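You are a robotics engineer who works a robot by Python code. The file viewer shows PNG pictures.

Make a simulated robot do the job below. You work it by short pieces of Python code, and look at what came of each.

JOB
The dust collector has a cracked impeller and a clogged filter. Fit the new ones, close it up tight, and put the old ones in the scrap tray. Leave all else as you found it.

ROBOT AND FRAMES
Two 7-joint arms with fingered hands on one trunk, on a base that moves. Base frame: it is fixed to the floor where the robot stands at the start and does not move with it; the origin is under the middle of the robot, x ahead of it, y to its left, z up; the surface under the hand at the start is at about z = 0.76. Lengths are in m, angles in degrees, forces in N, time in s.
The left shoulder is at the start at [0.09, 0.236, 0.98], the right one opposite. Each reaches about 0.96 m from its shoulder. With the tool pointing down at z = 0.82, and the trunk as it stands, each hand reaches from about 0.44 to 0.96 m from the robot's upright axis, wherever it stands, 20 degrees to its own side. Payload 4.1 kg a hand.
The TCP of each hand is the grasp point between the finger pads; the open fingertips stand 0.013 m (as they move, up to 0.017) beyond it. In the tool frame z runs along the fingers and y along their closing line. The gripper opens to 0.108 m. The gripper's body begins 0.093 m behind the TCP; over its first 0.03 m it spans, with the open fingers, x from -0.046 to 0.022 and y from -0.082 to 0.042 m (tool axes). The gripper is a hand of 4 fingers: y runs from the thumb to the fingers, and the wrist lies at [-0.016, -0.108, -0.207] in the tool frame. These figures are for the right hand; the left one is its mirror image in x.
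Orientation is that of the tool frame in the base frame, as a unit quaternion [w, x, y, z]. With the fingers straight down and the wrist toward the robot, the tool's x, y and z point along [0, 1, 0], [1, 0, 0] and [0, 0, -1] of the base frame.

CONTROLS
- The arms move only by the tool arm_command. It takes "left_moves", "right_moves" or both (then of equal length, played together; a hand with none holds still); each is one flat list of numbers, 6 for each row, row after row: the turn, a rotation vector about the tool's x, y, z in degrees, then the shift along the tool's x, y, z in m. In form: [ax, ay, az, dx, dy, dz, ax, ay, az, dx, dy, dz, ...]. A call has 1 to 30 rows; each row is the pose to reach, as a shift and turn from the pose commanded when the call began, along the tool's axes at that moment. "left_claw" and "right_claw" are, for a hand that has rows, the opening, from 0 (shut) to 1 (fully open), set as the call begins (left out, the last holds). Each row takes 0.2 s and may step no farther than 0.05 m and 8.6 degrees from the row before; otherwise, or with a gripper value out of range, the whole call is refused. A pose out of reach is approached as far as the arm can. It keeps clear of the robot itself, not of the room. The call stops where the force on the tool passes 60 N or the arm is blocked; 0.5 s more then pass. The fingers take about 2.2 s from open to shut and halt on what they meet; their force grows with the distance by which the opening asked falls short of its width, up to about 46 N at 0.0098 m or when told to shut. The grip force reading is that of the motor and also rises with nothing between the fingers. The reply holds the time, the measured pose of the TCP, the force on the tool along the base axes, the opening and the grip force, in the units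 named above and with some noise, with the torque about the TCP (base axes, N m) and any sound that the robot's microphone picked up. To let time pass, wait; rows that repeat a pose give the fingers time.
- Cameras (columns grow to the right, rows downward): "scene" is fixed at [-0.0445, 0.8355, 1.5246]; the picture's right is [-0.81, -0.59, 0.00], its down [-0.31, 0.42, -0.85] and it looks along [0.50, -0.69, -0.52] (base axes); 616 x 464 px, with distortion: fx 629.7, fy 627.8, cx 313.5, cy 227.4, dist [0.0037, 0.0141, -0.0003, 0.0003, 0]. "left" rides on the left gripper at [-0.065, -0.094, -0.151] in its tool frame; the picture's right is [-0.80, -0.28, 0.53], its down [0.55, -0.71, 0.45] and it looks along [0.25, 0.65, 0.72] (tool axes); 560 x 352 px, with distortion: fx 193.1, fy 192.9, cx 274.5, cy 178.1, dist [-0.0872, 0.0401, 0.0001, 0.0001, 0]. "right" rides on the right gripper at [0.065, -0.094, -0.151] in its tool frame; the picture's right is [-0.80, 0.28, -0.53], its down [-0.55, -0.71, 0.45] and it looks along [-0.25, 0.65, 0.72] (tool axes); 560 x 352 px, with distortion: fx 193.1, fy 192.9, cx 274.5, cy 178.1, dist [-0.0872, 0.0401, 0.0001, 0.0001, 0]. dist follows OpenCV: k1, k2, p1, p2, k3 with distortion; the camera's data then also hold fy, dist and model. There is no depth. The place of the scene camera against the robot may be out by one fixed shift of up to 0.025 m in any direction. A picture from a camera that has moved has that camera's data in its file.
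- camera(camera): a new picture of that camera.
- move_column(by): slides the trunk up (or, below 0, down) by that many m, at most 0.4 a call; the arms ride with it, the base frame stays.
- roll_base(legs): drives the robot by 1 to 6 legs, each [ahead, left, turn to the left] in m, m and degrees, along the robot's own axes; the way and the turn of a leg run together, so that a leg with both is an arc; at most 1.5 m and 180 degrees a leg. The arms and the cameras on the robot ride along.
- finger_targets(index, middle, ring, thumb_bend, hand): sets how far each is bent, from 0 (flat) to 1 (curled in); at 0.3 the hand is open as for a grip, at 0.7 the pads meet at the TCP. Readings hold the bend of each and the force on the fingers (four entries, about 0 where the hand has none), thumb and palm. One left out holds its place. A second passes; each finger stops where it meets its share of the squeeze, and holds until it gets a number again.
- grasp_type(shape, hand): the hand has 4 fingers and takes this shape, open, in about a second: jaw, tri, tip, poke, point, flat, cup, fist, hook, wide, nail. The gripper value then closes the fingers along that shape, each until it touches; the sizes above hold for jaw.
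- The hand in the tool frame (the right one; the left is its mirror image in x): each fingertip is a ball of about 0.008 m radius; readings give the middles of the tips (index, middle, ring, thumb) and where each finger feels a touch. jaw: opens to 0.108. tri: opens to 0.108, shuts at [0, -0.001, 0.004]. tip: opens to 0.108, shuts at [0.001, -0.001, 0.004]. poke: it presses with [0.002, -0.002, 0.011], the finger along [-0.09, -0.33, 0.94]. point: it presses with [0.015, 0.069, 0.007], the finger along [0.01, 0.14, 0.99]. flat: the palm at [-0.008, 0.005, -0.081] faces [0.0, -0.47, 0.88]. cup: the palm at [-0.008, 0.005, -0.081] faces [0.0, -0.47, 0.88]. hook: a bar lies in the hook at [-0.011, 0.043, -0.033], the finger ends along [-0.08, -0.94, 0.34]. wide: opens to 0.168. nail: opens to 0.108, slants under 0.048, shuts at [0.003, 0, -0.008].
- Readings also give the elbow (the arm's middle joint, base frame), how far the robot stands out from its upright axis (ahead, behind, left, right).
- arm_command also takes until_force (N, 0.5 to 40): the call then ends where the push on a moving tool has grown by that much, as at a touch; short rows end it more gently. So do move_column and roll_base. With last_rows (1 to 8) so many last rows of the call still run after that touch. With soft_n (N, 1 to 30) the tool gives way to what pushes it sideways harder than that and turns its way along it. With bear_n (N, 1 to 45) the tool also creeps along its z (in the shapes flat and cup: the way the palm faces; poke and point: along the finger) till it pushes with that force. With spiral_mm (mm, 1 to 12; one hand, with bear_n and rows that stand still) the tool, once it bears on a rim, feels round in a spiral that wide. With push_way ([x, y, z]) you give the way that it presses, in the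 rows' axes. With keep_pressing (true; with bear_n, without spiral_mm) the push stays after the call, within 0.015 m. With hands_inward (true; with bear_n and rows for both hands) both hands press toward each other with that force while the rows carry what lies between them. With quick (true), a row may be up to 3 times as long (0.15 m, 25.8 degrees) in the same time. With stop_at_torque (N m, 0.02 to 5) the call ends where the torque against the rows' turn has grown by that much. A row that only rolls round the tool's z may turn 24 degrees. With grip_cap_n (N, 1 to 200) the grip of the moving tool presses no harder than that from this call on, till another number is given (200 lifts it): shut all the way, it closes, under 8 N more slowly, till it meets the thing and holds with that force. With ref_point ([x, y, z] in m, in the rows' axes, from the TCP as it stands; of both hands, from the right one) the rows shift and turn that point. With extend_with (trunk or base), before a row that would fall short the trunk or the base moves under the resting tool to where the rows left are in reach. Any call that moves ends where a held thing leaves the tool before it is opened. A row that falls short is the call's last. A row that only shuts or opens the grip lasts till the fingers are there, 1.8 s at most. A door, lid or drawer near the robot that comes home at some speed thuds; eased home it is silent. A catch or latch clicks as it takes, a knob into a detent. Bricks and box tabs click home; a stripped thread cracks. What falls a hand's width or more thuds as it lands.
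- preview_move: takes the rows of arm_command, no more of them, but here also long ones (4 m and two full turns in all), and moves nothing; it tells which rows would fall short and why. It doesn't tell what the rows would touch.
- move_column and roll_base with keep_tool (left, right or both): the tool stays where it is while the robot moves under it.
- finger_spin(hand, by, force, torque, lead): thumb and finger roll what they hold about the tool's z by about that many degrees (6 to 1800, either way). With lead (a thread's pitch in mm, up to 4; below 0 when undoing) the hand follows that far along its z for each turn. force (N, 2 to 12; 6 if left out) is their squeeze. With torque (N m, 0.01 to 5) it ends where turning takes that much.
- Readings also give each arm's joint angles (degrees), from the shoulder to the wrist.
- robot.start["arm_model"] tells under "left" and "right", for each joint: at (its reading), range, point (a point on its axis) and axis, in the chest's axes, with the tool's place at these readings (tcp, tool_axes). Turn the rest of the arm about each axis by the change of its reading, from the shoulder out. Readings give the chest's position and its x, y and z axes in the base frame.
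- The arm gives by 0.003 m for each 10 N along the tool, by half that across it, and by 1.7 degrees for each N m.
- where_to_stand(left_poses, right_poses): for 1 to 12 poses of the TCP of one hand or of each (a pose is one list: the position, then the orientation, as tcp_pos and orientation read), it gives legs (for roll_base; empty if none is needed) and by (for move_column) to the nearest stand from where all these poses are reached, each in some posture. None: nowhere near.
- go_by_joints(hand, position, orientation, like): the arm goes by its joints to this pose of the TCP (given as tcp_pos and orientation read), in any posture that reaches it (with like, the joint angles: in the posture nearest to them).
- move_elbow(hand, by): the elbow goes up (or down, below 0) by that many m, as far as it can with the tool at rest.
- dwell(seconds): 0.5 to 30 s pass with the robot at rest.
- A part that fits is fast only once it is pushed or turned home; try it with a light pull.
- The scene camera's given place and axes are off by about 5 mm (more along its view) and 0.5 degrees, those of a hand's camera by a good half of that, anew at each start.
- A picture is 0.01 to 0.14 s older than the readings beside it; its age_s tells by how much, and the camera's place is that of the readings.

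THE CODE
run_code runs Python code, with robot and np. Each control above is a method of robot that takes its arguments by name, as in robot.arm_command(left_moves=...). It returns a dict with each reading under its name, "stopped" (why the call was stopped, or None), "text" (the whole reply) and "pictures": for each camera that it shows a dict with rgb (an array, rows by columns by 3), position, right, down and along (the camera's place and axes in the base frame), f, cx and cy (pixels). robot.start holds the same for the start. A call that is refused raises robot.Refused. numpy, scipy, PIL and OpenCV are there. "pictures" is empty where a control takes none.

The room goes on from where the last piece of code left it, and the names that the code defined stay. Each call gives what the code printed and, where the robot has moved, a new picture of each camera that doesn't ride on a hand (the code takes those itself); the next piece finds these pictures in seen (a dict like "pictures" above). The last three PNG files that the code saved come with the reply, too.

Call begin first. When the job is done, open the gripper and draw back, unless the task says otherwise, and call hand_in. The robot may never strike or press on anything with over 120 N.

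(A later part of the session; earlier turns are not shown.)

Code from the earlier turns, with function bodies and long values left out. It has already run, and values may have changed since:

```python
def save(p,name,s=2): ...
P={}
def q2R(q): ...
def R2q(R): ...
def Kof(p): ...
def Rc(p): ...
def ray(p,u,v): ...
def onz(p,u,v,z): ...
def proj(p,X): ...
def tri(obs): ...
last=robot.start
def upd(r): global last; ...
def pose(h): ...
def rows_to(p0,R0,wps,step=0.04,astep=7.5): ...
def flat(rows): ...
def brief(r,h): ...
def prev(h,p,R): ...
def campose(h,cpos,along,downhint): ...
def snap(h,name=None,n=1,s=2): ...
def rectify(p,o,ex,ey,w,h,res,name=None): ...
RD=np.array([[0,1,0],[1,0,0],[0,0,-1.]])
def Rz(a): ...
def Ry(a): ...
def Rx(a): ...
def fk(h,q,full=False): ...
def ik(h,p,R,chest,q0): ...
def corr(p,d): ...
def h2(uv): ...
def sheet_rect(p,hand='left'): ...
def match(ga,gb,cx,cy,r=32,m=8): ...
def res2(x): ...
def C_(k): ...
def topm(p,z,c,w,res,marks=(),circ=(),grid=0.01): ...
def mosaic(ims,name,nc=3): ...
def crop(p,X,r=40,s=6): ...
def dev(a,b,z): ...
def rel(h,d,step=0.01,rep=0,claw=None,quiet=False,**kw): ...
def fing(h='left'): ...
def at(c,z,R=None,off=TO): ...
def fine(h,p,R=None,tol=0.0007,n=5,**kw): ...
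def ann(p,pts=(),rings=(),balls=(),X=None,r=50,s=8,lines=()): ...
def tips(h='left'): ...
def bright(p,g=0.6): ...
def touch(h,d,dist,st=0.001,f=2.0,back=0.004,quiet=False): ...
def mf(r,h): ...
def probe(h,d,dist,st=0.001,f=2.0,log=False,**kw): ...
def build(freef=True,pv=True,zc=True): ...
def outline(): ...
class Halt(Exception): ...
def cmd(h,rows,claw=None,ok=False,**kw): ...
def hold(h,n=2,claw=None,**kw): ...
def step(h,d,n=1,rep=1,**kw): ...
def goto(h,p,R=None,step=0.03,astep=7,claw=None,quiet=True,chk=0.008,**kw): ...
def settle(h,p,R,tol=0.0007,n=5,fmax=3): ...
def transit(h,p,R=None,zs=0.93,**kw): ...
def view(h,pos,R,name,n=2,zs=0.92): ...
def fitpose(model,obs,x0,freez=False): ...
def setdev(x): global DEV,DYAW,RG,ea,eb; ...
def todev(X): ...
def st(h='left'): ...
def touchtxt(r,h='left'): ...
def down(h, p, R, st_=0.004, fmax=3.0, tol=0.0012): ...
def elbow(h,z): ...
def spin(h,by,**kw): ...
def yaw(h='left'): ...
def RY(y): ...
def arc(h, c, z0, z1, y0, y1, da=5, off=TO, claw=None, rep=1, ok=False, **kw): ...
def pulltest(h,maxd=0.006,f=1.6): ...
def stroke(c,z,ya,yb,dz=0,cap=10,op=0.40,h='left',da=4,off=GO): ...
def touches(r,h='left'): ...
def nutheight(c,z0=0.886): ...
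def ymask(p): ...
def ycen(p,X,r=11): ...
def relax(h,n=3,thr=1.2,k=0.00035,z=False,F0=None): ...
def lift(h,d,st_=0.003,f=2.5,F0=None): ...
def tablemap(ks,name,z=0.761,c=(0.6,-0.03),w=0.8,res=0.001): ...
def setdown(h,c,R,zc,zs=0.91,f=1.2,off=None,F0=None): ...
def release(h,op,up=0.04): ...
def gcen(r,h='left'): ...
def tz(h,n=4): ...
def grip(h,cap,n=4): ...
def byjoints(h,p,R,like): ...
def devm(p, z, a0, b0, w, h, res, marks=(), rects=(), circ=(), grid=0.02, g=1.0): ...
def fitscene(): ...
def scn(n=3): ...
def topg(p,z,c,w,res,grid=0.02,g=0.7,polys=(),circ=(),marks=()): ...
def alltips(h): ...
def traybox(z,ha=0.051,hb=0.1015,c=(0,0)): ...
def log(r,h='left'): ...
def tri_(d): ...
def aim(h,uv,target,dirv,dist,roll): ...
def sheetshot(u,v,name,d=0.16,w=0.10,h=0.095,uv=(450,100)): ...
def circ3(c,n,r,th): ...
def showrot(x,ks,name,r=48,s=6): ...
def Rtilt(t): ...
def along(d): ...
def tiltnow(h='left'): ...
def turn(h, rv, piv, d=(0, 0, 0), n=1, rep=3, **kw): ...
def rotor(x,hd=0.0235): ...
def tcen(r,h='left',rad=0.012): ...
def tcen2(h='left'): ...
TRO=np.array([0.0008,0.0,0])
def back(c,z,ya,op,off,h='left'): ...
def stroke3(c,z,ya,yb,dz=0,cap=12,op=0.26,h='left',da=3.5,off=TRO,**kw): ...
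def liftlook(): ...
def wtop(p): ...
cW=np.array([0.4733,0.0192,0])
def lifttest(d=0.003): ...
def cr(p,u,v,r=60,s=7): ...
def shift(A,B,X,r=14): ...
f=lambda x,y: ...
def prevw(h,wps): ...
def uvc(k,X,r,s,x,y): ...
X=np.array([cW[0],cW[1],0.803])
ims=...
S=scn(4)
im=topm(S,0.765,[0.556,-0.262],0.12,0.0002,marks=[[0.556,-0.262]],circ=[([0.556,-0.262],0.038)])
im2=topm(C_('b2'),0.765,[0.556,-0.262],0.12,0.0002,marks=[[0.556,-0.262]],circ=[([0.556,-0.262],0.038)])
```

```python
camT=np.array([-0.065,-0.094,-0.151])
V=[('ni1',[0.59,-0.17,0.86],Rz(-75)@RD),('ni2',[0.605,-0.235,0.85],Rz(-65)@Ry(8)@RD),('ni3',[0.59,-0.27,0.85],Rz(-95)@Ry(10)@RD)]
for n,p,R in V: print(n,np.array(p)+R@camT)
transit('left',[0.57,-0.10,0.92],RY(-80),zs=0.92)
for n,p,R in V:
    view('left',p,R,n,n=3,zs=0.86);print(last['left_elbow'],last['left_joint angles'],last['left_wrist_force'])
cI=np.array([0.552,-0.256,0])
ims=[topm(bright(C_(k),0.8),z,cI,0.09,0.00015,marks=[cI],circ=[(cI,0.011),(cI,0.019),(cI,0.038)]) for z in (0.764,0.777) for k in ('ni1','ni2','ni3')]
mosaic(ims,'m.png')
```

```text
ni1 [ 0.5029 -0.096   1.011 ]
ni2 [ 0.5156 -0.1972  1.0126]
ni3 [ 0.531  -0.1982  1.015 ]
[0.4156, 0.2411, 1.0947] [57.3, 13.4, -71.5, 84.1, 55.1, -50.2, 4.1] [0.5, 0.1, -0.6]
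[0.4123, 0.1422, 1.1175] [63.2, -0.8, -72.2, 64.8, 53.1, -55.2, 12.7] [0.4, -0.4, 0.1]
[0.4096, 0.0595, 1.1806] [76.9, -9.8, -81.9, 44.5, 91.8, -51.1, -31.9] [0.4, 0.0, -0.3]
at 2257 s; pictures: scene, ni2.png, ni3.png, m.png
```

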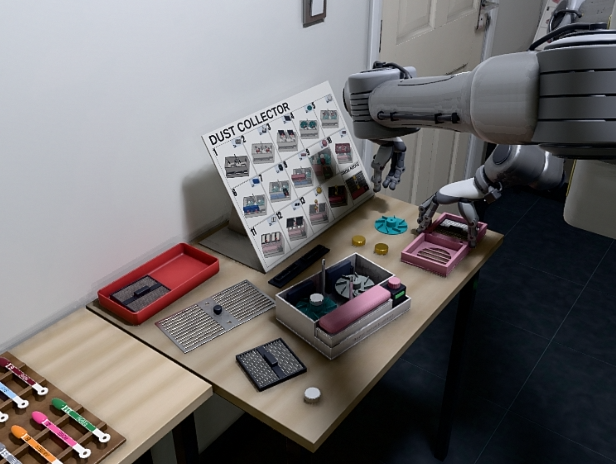

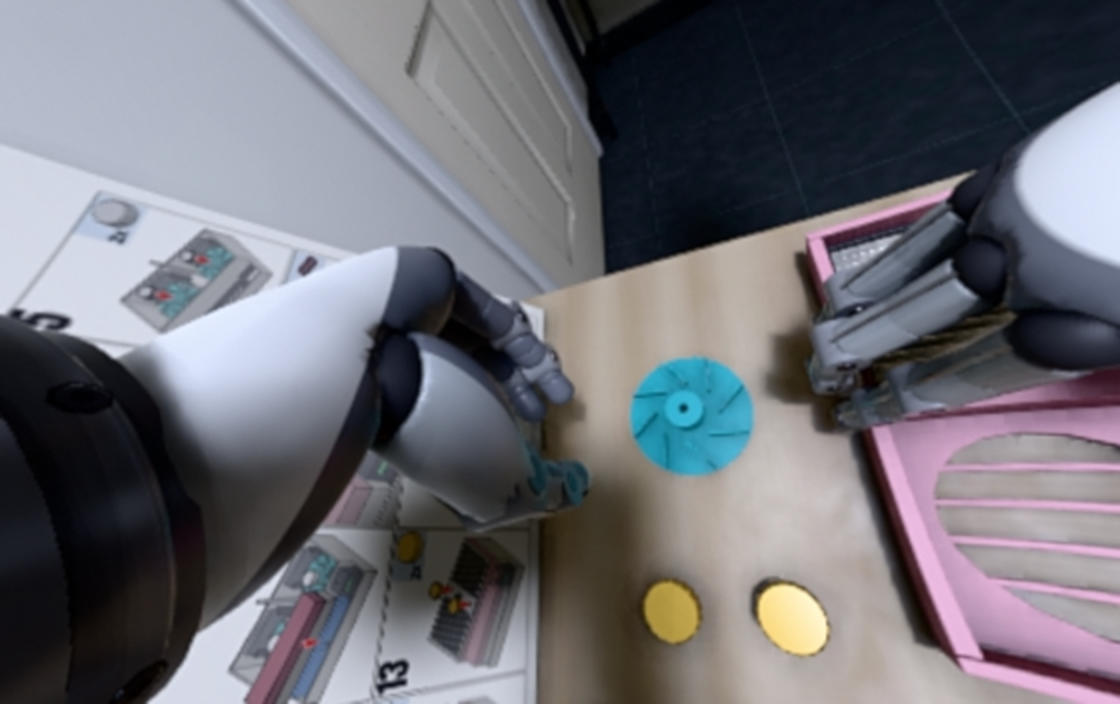

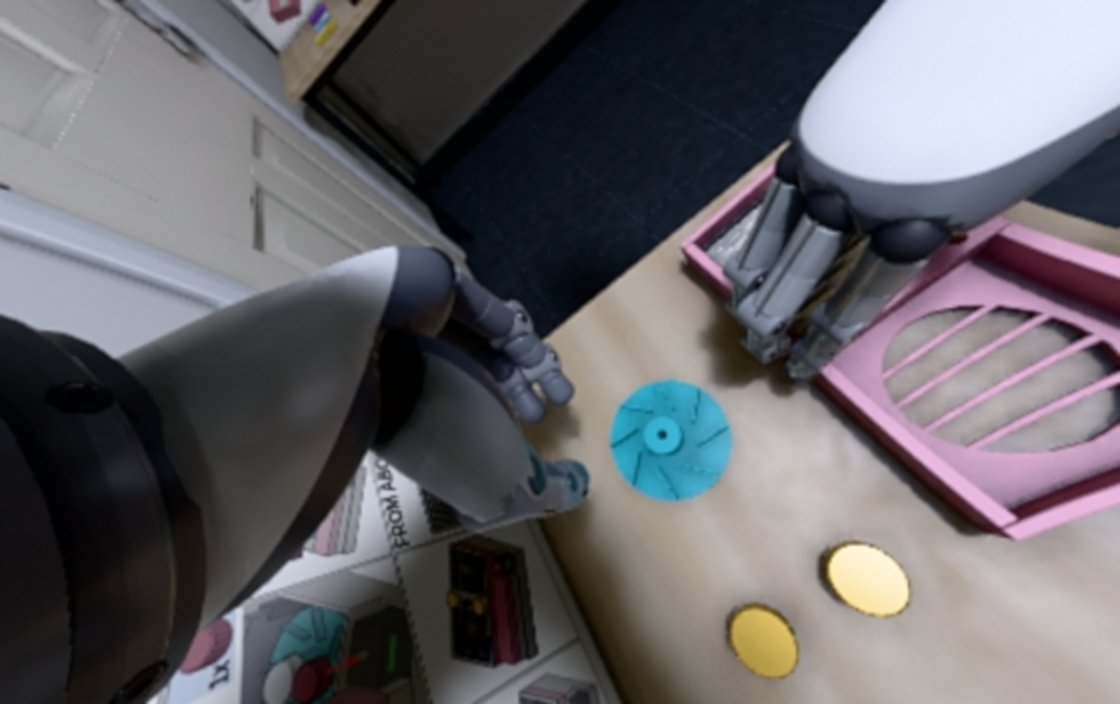

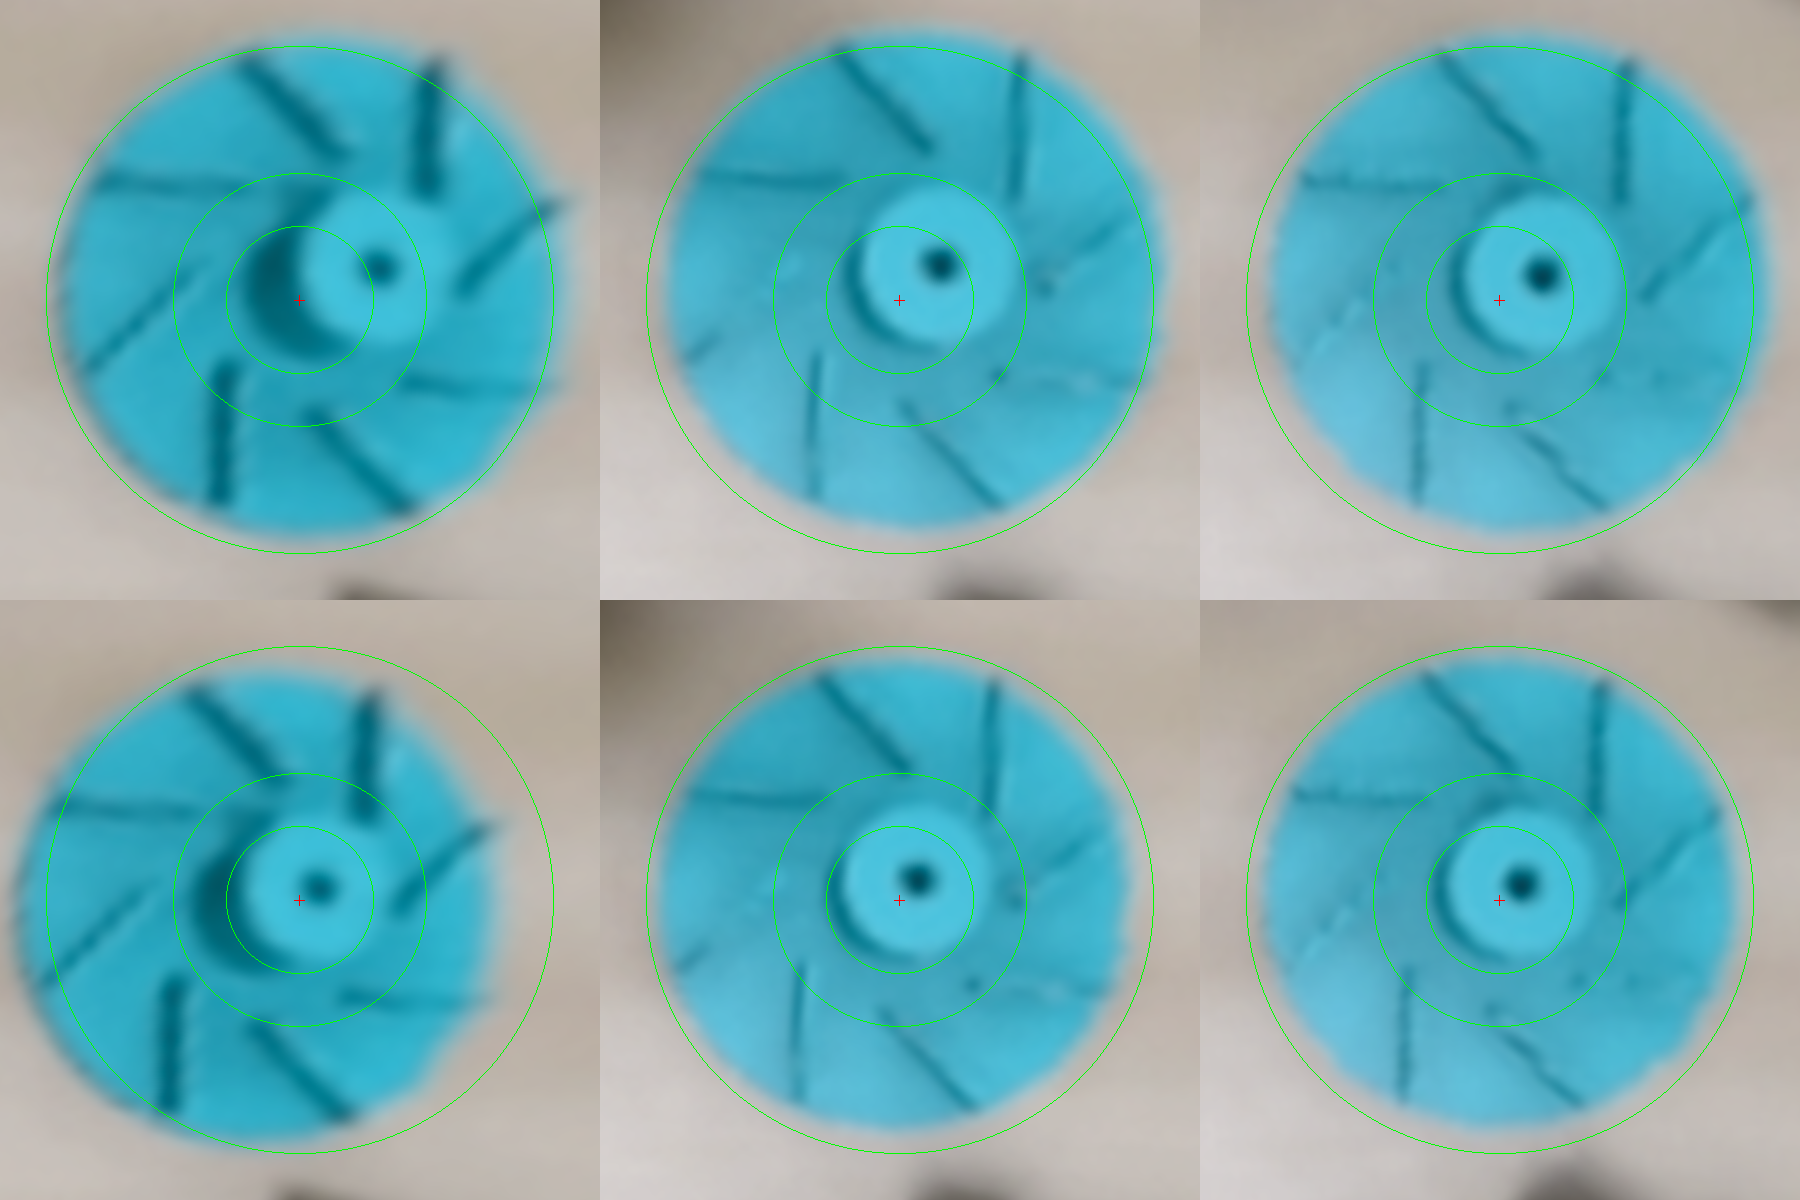

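```python
cI=np.array([0.5545,-0.2589,0]);RI=RY(-91)
goto('left',at(cI,0.85,RI,TRO),RI,claw=0.235)
goto('left',at(cI,0.805,RI,TRO),RI,step=0.015)
fine('left',at(cI,0.795,RI,TRO),RI)
print(last['left_fingertips'],last['left_joint angles'])
q=snap('left','ni4',n=2)
down('left',at(cI,0.787,RI,TRO),RI,st_=0.002,fmax=1.5)
probe('left',[0,0,-1],0.012,f=1.0,log=True)
touchtxt(last);print(last['left_fingertips'])
q=snap('left','ni5',n=2)
X=cI+[0,0,0.775]
mosaic([crop(bright(C_(k),0.8),X,45,9) for k in ('ni4','ni5')],'m.png')
```

```text
left at [ 0.554  -0.259   0.7954] err mm [ 0.3 -0.1  0.4] F [0.3, -0.1, -0.1] elbow [0.4177, 0.1325, 1.1334]
[[-0.0088, 0.0198, 0.0046], [0.0092, 0.0212, 0.0052], [0.0275, -0.0085, -0.0602], [0.0012, -0.0208, 0.0036]] [67.6, -1.0, -87.5, 61.6, 81.9, -35.4, -19.6]
   [0.5532, -0.2595, 0.7854] [-0.2  0.2  0.1] [0.0, 0.03, 0.01] [0.0, 0.1, 0.1, 0.0, 0.1, 0.0]
   [0.5536, -0.2586, 0.785] [-0.   0.2 -0.2] [0.05, 0.01, 0.0] [0.0, 0.1, 0.0, 0.0, 0.0, 0.1]
   [0.5527, -0.259, 0.7826] [-0.4 -0.   0.1] [-0.01, -0.03, -0.04] [0.1, 0.1, 0.0, 0.0, 0.0, 0.0]
   [0.5533, -0.2596, 0.7814] [-0.   0.   1.4] [-0.07, 0.01, -0.02] [1.3, 0.0, 0.0, 0.0, 0.0, 0.0]
probe [ 0.5533 -0.2596  0.7814] F [-0.   0.   1.4] T [-0.07, 0.01, -0.02] ff [1.3, 0.0, 0.0, 0.0, 0.0, 0.0] None
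left_touch: [[-0.0112, 0.0213, 0.013], -, -, -]
[[-0.0088, 0.0198, 0.0046], [0.0092, 0.0212, 0.0052], [0.0275, -0.0085, -0.0602], [0.0012, -0.0208, 0.0036]]
at 2276 s; pictures: scene, ni4.png, ni5.png, m.png
```

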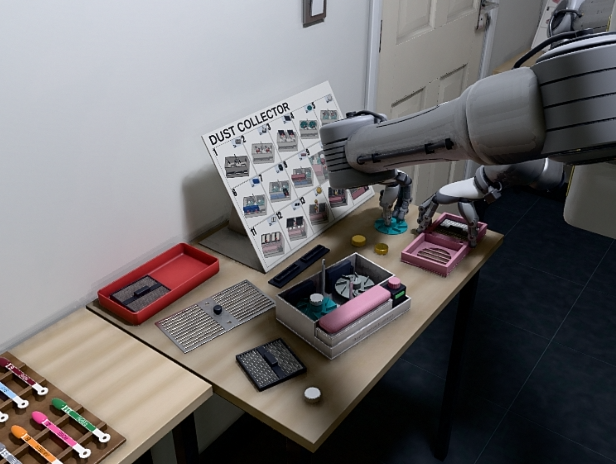

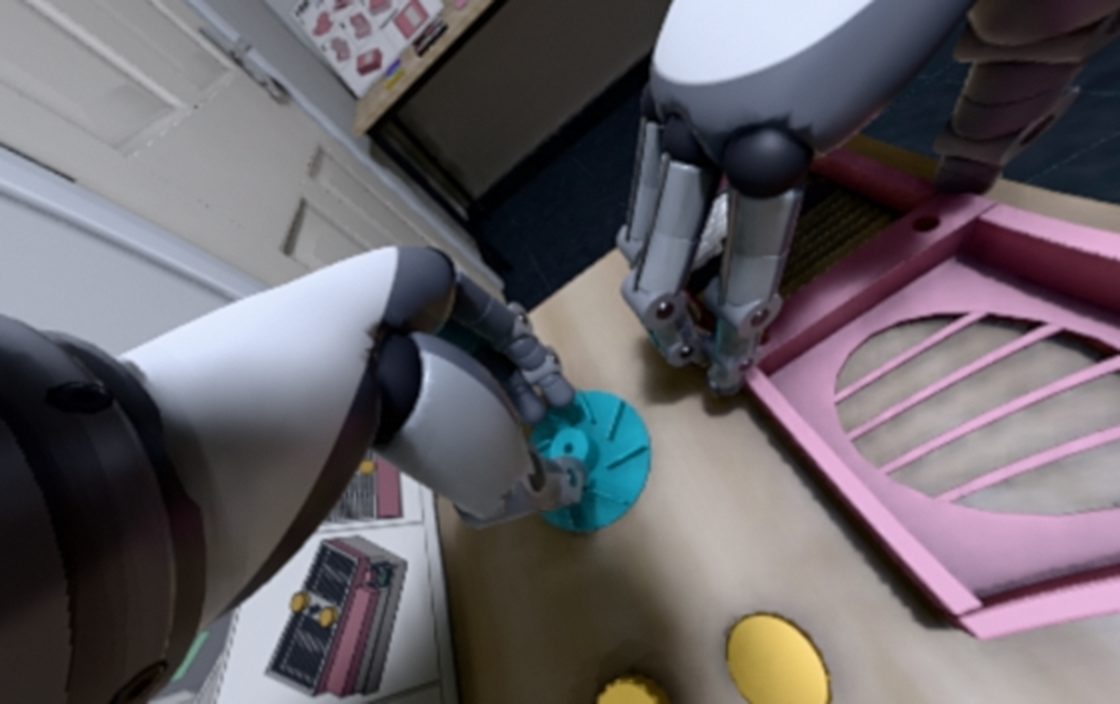

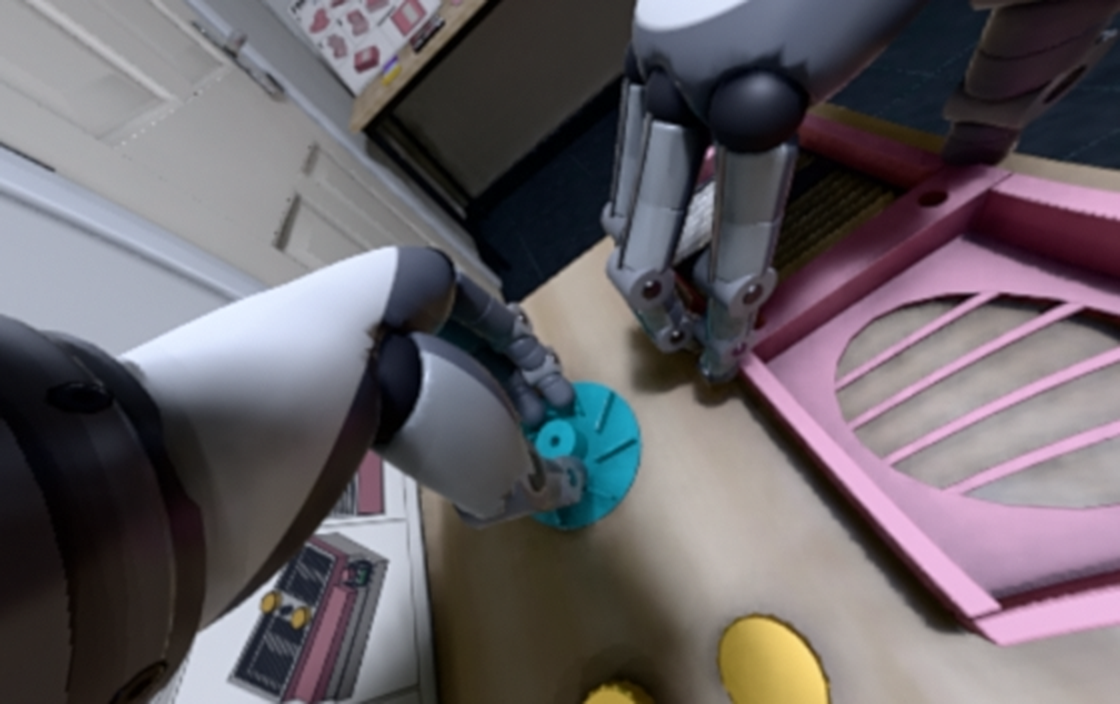

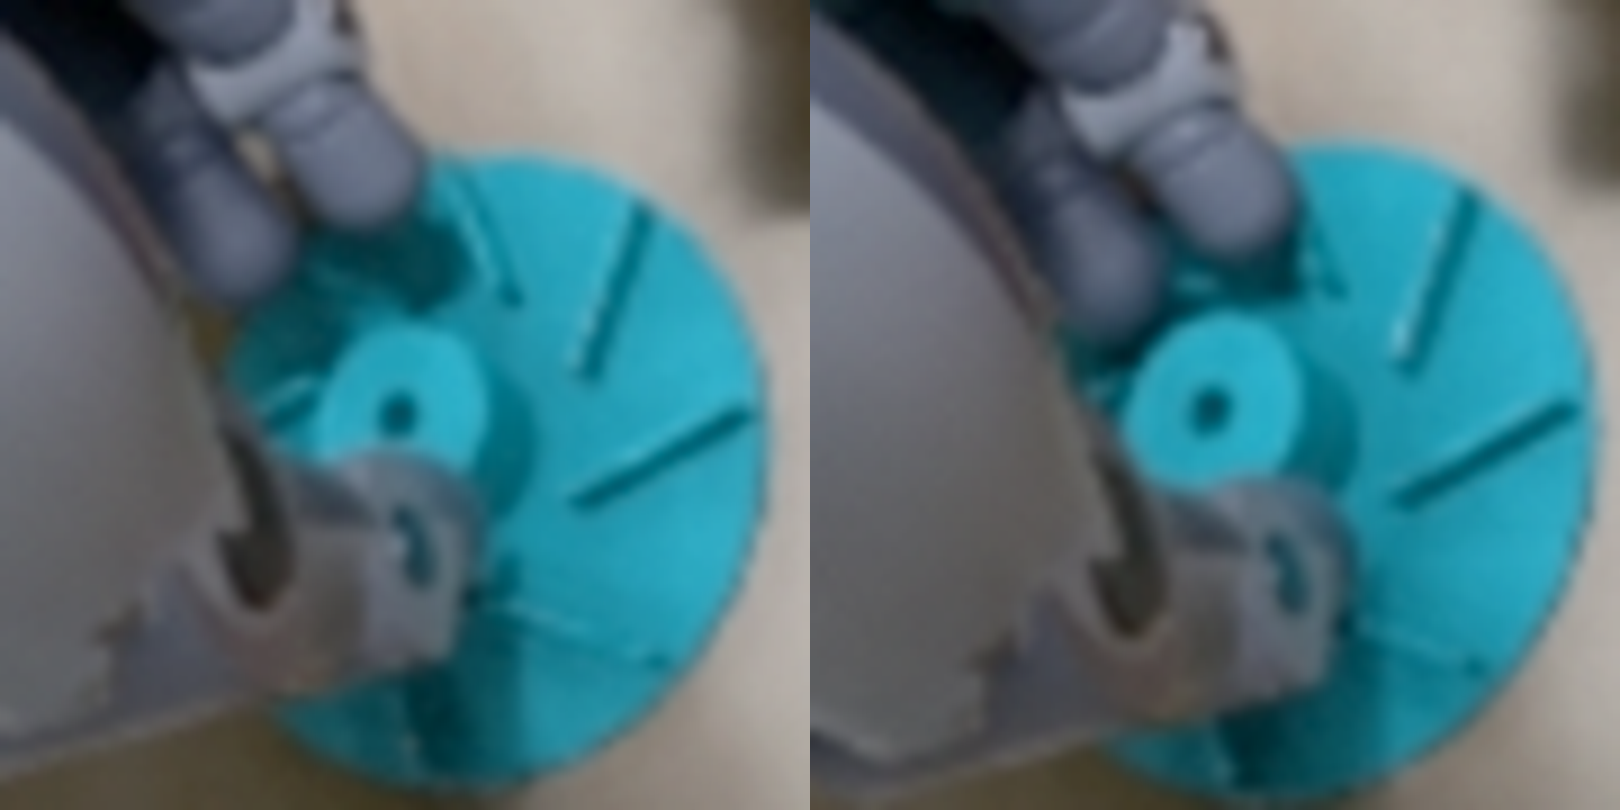

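```python
r=hold('left',10,0.0,grip_cap_n=6,bear_n=2,ok=True);log(r);touchtxt(r);print(last['left_fingertips'])
r=grip('left',8,4);log(r);touchtxt(r);print(last['left_fingertips'])
q=snap('left','ni6',n=2)
for i in range(4):
    r=step('left',[0,0,0.002],1,2,ok=True);log(r)
touchtxt(r);print(last['left_fingertips'])
q=snap('left','ni7',n=2)
u,v=proj(C_('ni5'),X)[0]
mosaic([cr(P[k],u,v,42,7) for k in ('ni5','ni6','ni7')],'m.png')
```

```text
yaw -91.0 tcp [ 0.5532 -0.2591  0.7834] mid [ 0.5486 -0.254   0.7798] mid_t [-4.7 -5.   3.6] w 0.0099 ff [1.0, 3.4, 0.1] 3.9 F [-0.2 -0.2  2.7] T [0.04, 0.02, -0.01]
left_touch: [[-0.004, 0.0051, 0.0082], [0.0073, 0.0086, 0.0085], -, [0.0015, -0.0118, 0.008]]
[[-0.0091, 0.006, 0.0039], [0.0104, 0.0136, 0.0038], [0.0268, -0.0047, -0.0683], [-0.0003, -0.016, 0.0032]]
yaw -91.0 tcp [ 0.5532 -0.2589  0.786 ] mid [ 0.5482 -0.2547  0.7832] mid_t [-5.1 -4.1  2.8] w 0.0066 ff [0.1, 4.9, 0.1] 9.4 F [0.3 0.7 6.2] T [0.05, 0.04, 0.05]
left_touch: [-, [0.0057, 0.0104, 0.011], -, [0.0003, -0.0099, 0.0087]]
[[-0.0089, 0.0021, 0.0038], [0.0092, 0.013, 0.0035], [0.027, -0.0043, -0.0694], [-0.0013, -0.0103, 0.0018]]
yaw -91.0 tcp [ 0.5532 -0.2588  0.7861] mid [ 0.5482 -0.2546  0.7833] mid_t [-5.1 -4.1  2.8] w 0.0069 ff [0.0, 4.9, 0.0] 8.0 F [0.4 0.  3.8] T [0.06, 0.03, -0.02]
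yaw -91.0 tcp [ 0.5531 -0.2586  0.7872] mid [ 0.5481 -0.2549  0.7842] mid_t [-5.1 -3.6  2.9] w 0.0058 ff [0.0, 0.8, 0.0] 1.2 F [-0.   0.1  0.5] T [0.02, -0.01, -0.02]
yaw -91.1 tcp [ 0.5537 -0.2591  0.7877] mid [ 0.5487 -0.2554  0.7847] mid_t [-5.1 -3.6  2.9] w 0.0057 ff [0.0, 0.7, 0.1] 0.7 F [-0.1  0.2  0. ] T [-0.03, 0.03, 0.0]
yaw -91.1 tcp [ 0.5535 -0.2598  0.7911] mid [ 0.5485 -0.2561  0.7882] mid_t [-5.1 -3.6  2.9] w 0.0057 ff [0.1, 0.7, 0.1] 0.8 F [-0.  -0.3  0.1] T [0.0, -0.01, 0.0]
left_touch: [-, [0.0071, 0.0073, 0.0122], -, [0.0065, -0.0132, 0.0113]]
[[-0.0087, 0.0042, 0.004], [0.0091, 0.0097, 0.0043], [0.0277, -0.0066, -0.067], [-0.0015, -0.0114, 0.0019]]
at 2292 s; pictures: scene, ni6.png, ni7.png, m.png
```

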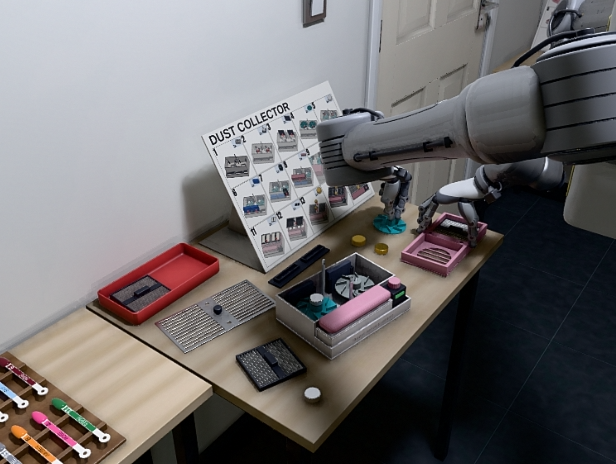

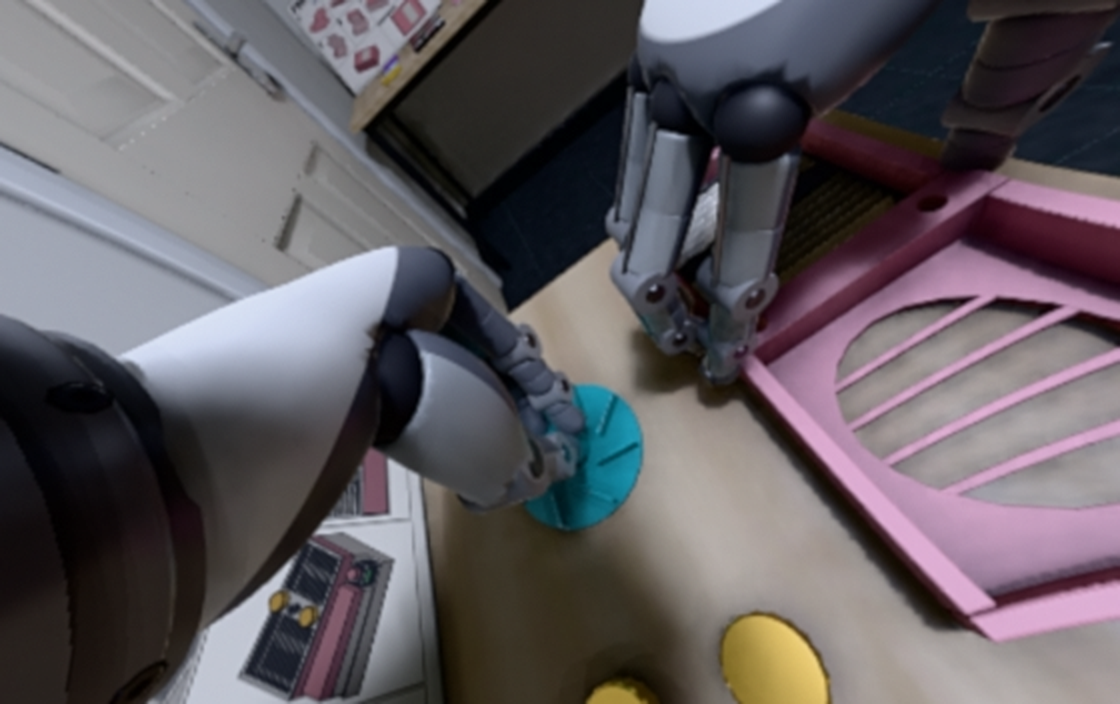

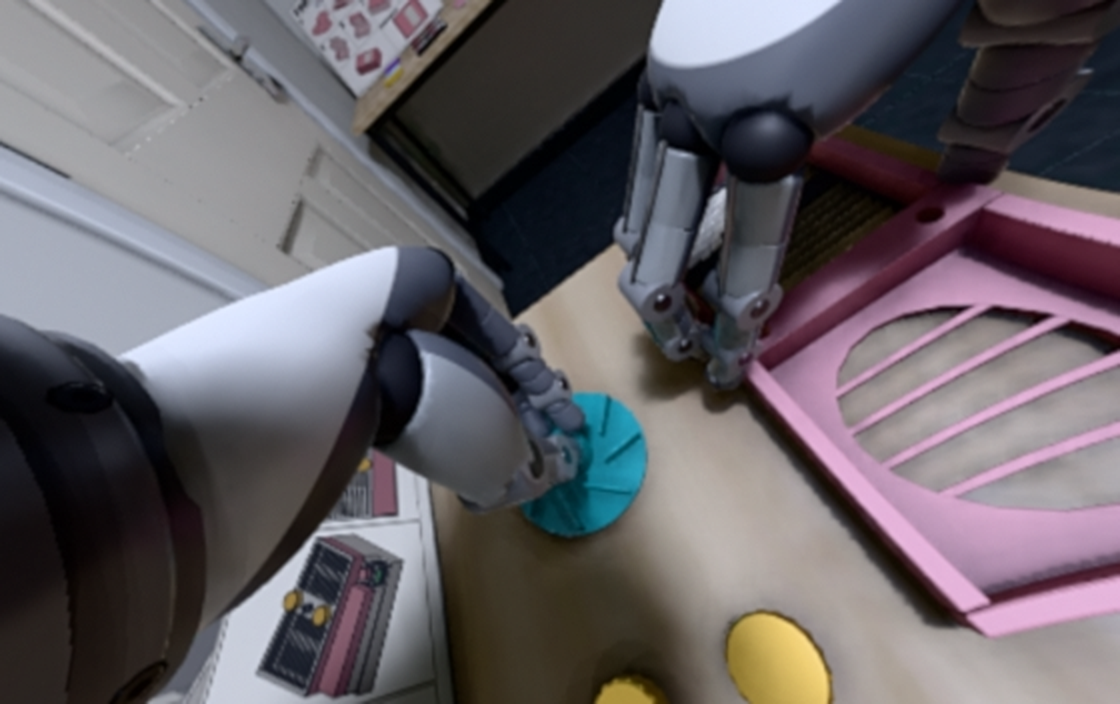

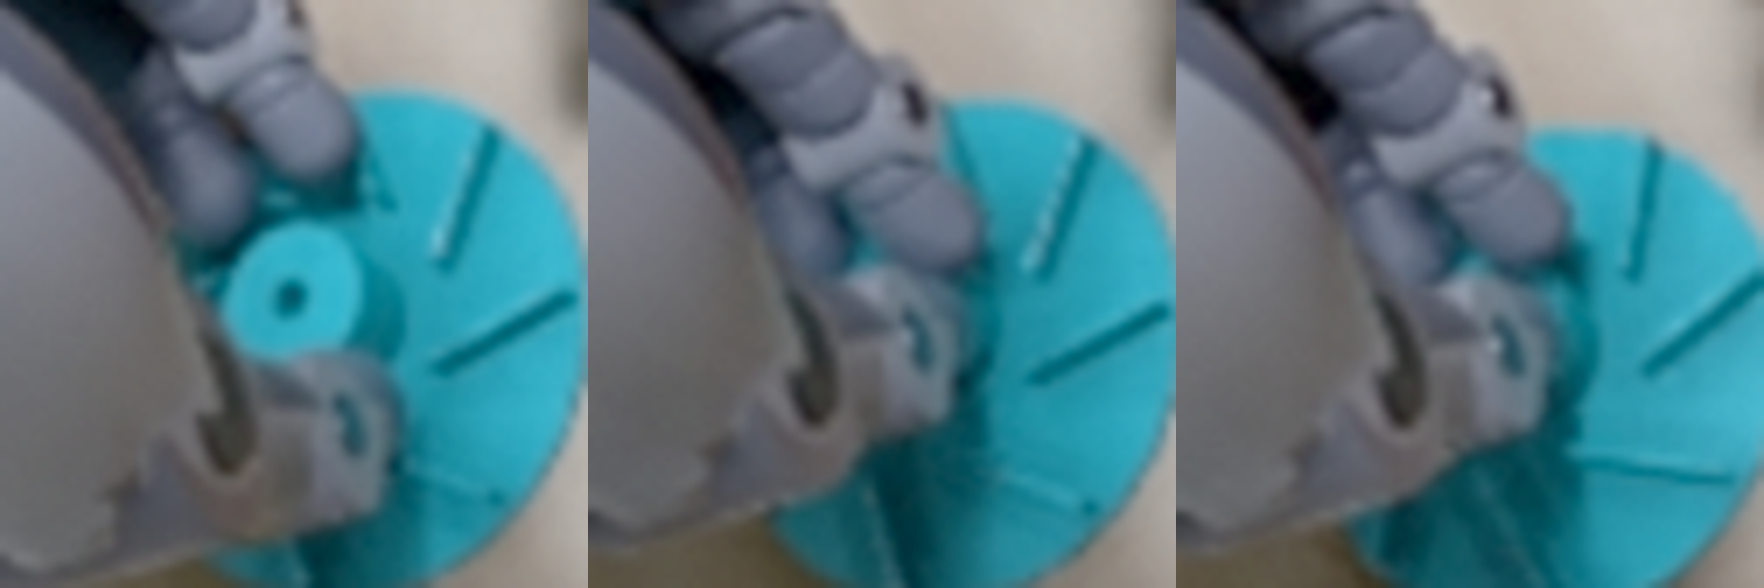

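```python
probe('left',[0,0,-1],0.007,f=0.8,log=True,ok=True)
hold('left',3,0.26,ok=True)
p0=pose('left')[0]
for i in range(3):
    r=goto('left',[p0[0],p0[1],0.83],step=0.006,ok=True)
    if not r['stopped']: break
view('left',[0.59,-0.27,0.85],Rz(-95)@Ry(10)@RD,'ni8',n=3,zs=0.83)
view('left',[0.605,-0.235,0.85],Rz(-65)@Ry(8)@RD,'ni9',n=3,zs=0.83)
r=upd(robot.grasp_type(shape='nail',hand='left'))
out=[]
for op in (0.45,0.35,0.3,0.25,0.2):
    r=hold('left',3,op,grip_cap_n=6);print(op,r['left_grip_width'],r['left_fingertips'])
q=snap('left','nailair2',n=2)
ims=[topm(bright(C_(k),0.8),z,cI,0.09,0.00015,marks=[cI],circ=[(cI,0.011),(cI,0.019),(cI,0.038)]) for z in (0.764,0.777) for k in ('ni8','ni9')]
mosaic(ims,'m.png',2)
```

```text
[0.5521, -0.258, 0.7897] [ 0.   0.7 -0.1] [0.02, 0.01, -0.04] [0.0, 0.6, 0.0, 0.0, 0.7, 0.0]
   [0.553, -0.259, 0.7884] [ 0.3  0.5 -0.1] [0.02, 0.0, 0.0] [0.1, 0.7, 0.1, 0.0, 0.7, 0.0]
   [0.5547, -0.2588, 0.787] [-0.   0.6 -0. ] [-0.04, 0.01, -0.01] [0.0, 0.6, 0.1, 0.0, 0.7, 0.0]
   [0.5534, -0.2582, 0.7868] [0.5 0.6 0.4] [-0.03, -0.01, 0.02] [0.0, 0.8, 0.1, 0.0, 0.8, 0.0]
   [0.5526, -0.259, 0.7862] [0.2 0.4 2.4] [0.03, 0.01, -0.02] [1.4, 3.2, 0.0, 0.0, 5.0, 0.1]
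probe [ 0.5526 -0.259   0.7862] F [0.2 0.4 2.4] T [0.03, 0.01, -0.02] ff [1.4, 3.2, 0.0, 0.0, 5.0, 0.1] None
0.45 0.0493 [[0.0, 0.0319, -0.0071], [0.0098, -0.0038, -0.0507], [0.0273, -0.0078, -0.0606], [0.002, -0.0327, -0.0083]]
0.35 0.0375 [[-0.0007, 0.0269, -0.0073], [0.0102, -0.0045, -0.0492], [0.026, -0.0083, -0.0597], [0.0007, -0.0262, -0.0089]]
0.3 0.0329 [[-0.0013, 0.0245, -0.0074], [0.0094, -0.0046, -0.0513], [0.027, -0.0083, -0.0603], [-0.0003, -0.0235, -0.0088]]
0.25 0.0261 [[-0.0019, 0.0207, -0.007], [0.0087, -0.0043, -0.0508], [0.027, -0.0083, -0.0603], [-0.0004, -0.0221, -0.0089]]
0.2 0.0213 [[-0.0026, 0.0183, -0.007], [0.0094, -0.0042, -0.0515], [0.027, -0.0083, -0.0603], [-0.0013, -0.0193, -0.0094]]
at 2318 s; pictures: scene, ni9.png, nailair2.png, m.png
```

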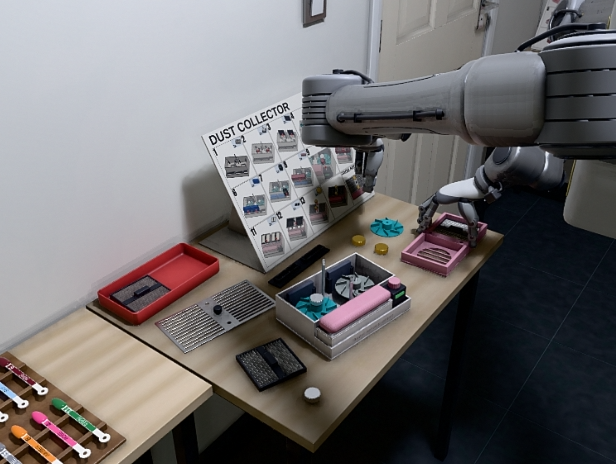

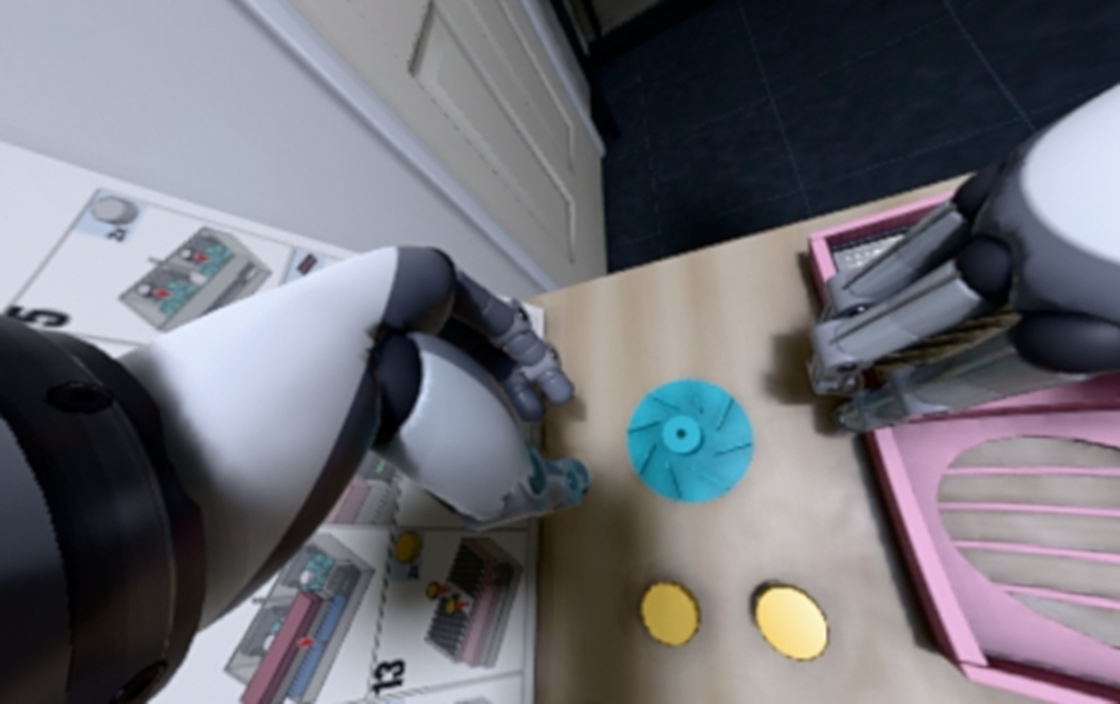

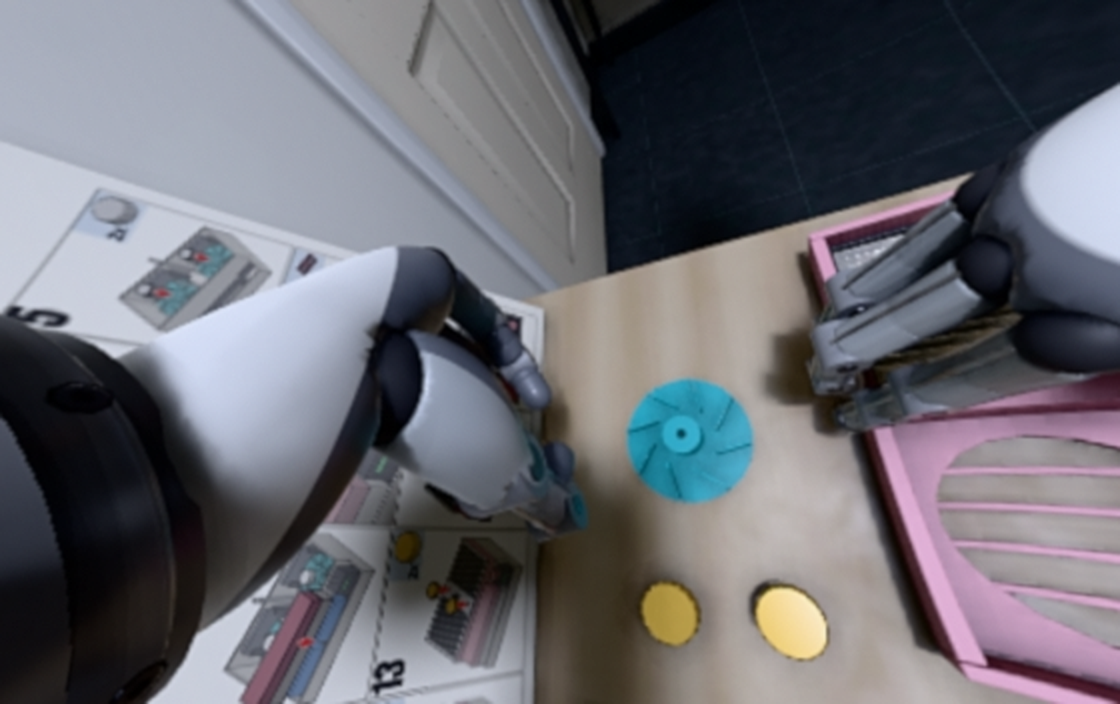

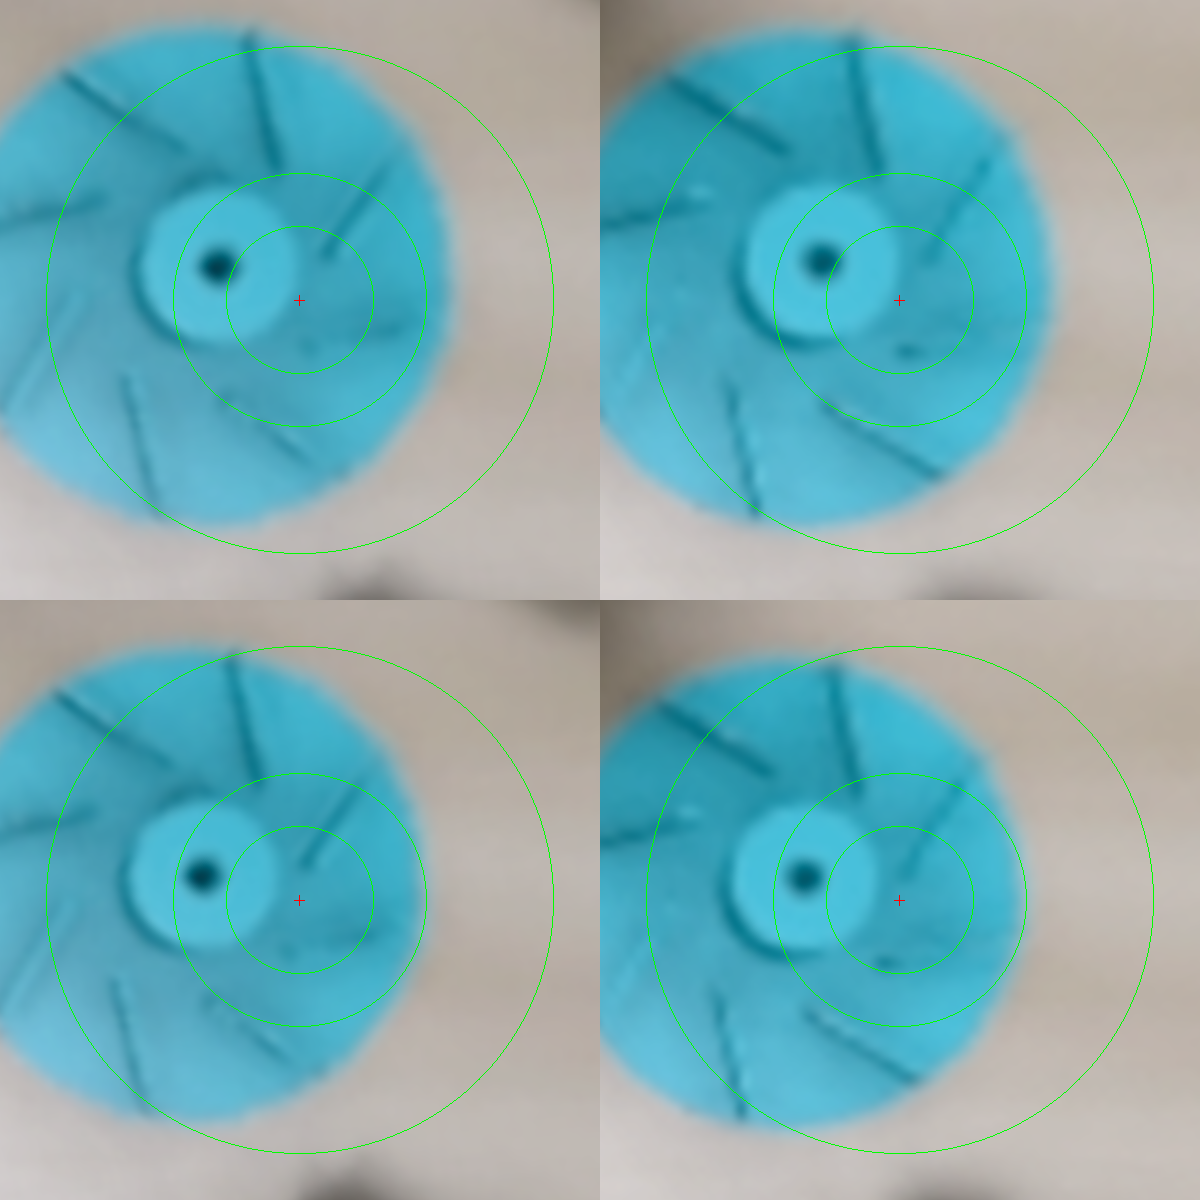

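```python
cI=np.array([0.558,-0.2444,0]);RI=RY(-99)
NO2=np.array([-0.0017,-0.0005,0])
goto('left',at(cI,0.84,RI,NO2),RI,claw=0.25,grip_cap_n=20)
goto('left',at(cI,0.795,RI,NO2),RI,step=0.015)
fine('left',at(cI,0.784,RI,NO2),RI)
print(last['left_fingertips'],last['left_grip_width'])
q=snap('left','ni10',n=2)
down('left',at(cI,0.774,RI,NO2),RI,st_=0.002,fmax=1.2)
probe('left',[0,0,-1],0.014,f=1.0,log=True)
touchtxt(last);print(last['left_fingertips'])
q=snap('left','ni11',n=2)
X=cI+[0,0,0.772];u,v=proj(C_('ni11'),X)[0]
mosaic([cr(P[k],u,v,45,9) for k in ('ni10','ni11')],'m.png')
```

```text
left at [ 0.5599 -0.2462  0.7841] err mm [ 0.3 -1.   0.1] F [-0.6, -0.1, 0.4] elbow [0.4156, 0.126, 1.1327]
[[-0.0018, 0.0211, -0.0062], [0.0094, -0.0042, -0.0515], [0.027, -0.0083, -0.0603], [0.0007, -0.0213, -0.0094]] 0.0272
   [0.5589, -0.2476, 0.7736] [-0.2 -0.   0.1] [0.02, 0.01, -0.04] [0.0, 0.0, 0.1, 0.0, 0.1, 0.0]
   [0.5591, -0.2466, 0.7728] [ 0.2 -0.1  0.2] [0.03, 0.0, -0.02] [0.1, 0.0, 0.1, 0.1, 0.0, 0.1]
   [0.5589, -0.2475, 0.7713] [-0.4 -0.2  0.2] [0.0, 0.01, 0.01] [0.1, 0.0, 0.1, 0.0, 0.0, 0.0]
   [0.56, -0.2478, 0.7703] [-0.   0.1 -0. ] [0.03, -0.01, -0.02] [0.0, 0.0, 0.1, 0.1, 0.0, 0.0]
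   [0.5593, -0.2473, 0.7686] [-0.1 -0.3 -0. ] [0.0, 0.01, -0.04] [0.0, 0.0, 0.0, 0.0, 0.0, 0.0]
   [0.5596, -0.2469, 0.7681] [-0.1 -0.2 -0.2] [0.0, 0.0, -0.03] [0.1, 0.1, 0.0, 0.0, 0.0, 0.0]
   [0.5591, -0.2475, 0.7676] [-0.2  0.1 -0.2] [-0.01, 0.01, 0.0] [0.0, 0.0, 0.1, 0.0, 0.0, 0.0]
   [0.5594, -0.2472, 0.7671] [ 0.1 -0.1  0.1] [0.01, -0.02, -0.01] [0.0, 0.0, 0.0, 0.1, 0.0, 0.1]
   [0.5596, -0.2465, 0.7679] [-0.8 -0.4  3.4] [0.08, -0.03, 0.0] [0.0, 0.0, 0.1, 0.0, 3.7, 0.0]
probe [ 0.5596 -0.2465  0.7679] F [-0.8 -0.4  3.4] T [0.08, -0.03, 0.0] ff [0.0, 0.0, 0.1, 0.0, 3.7, 0.0] None
left_touch: [-, -, -, [0.0057, -0.0216, -0.0019]]
[[-0.0018, 0.0211, -0.0062], [0.0094, -0.0042, -0.0515], [0.027, -0.0083, -0.0603], [0.0007, -0.0213, -0.0094]]
at 2345 s; pictures: scene, ni10.png, ni11.png, m.png
```

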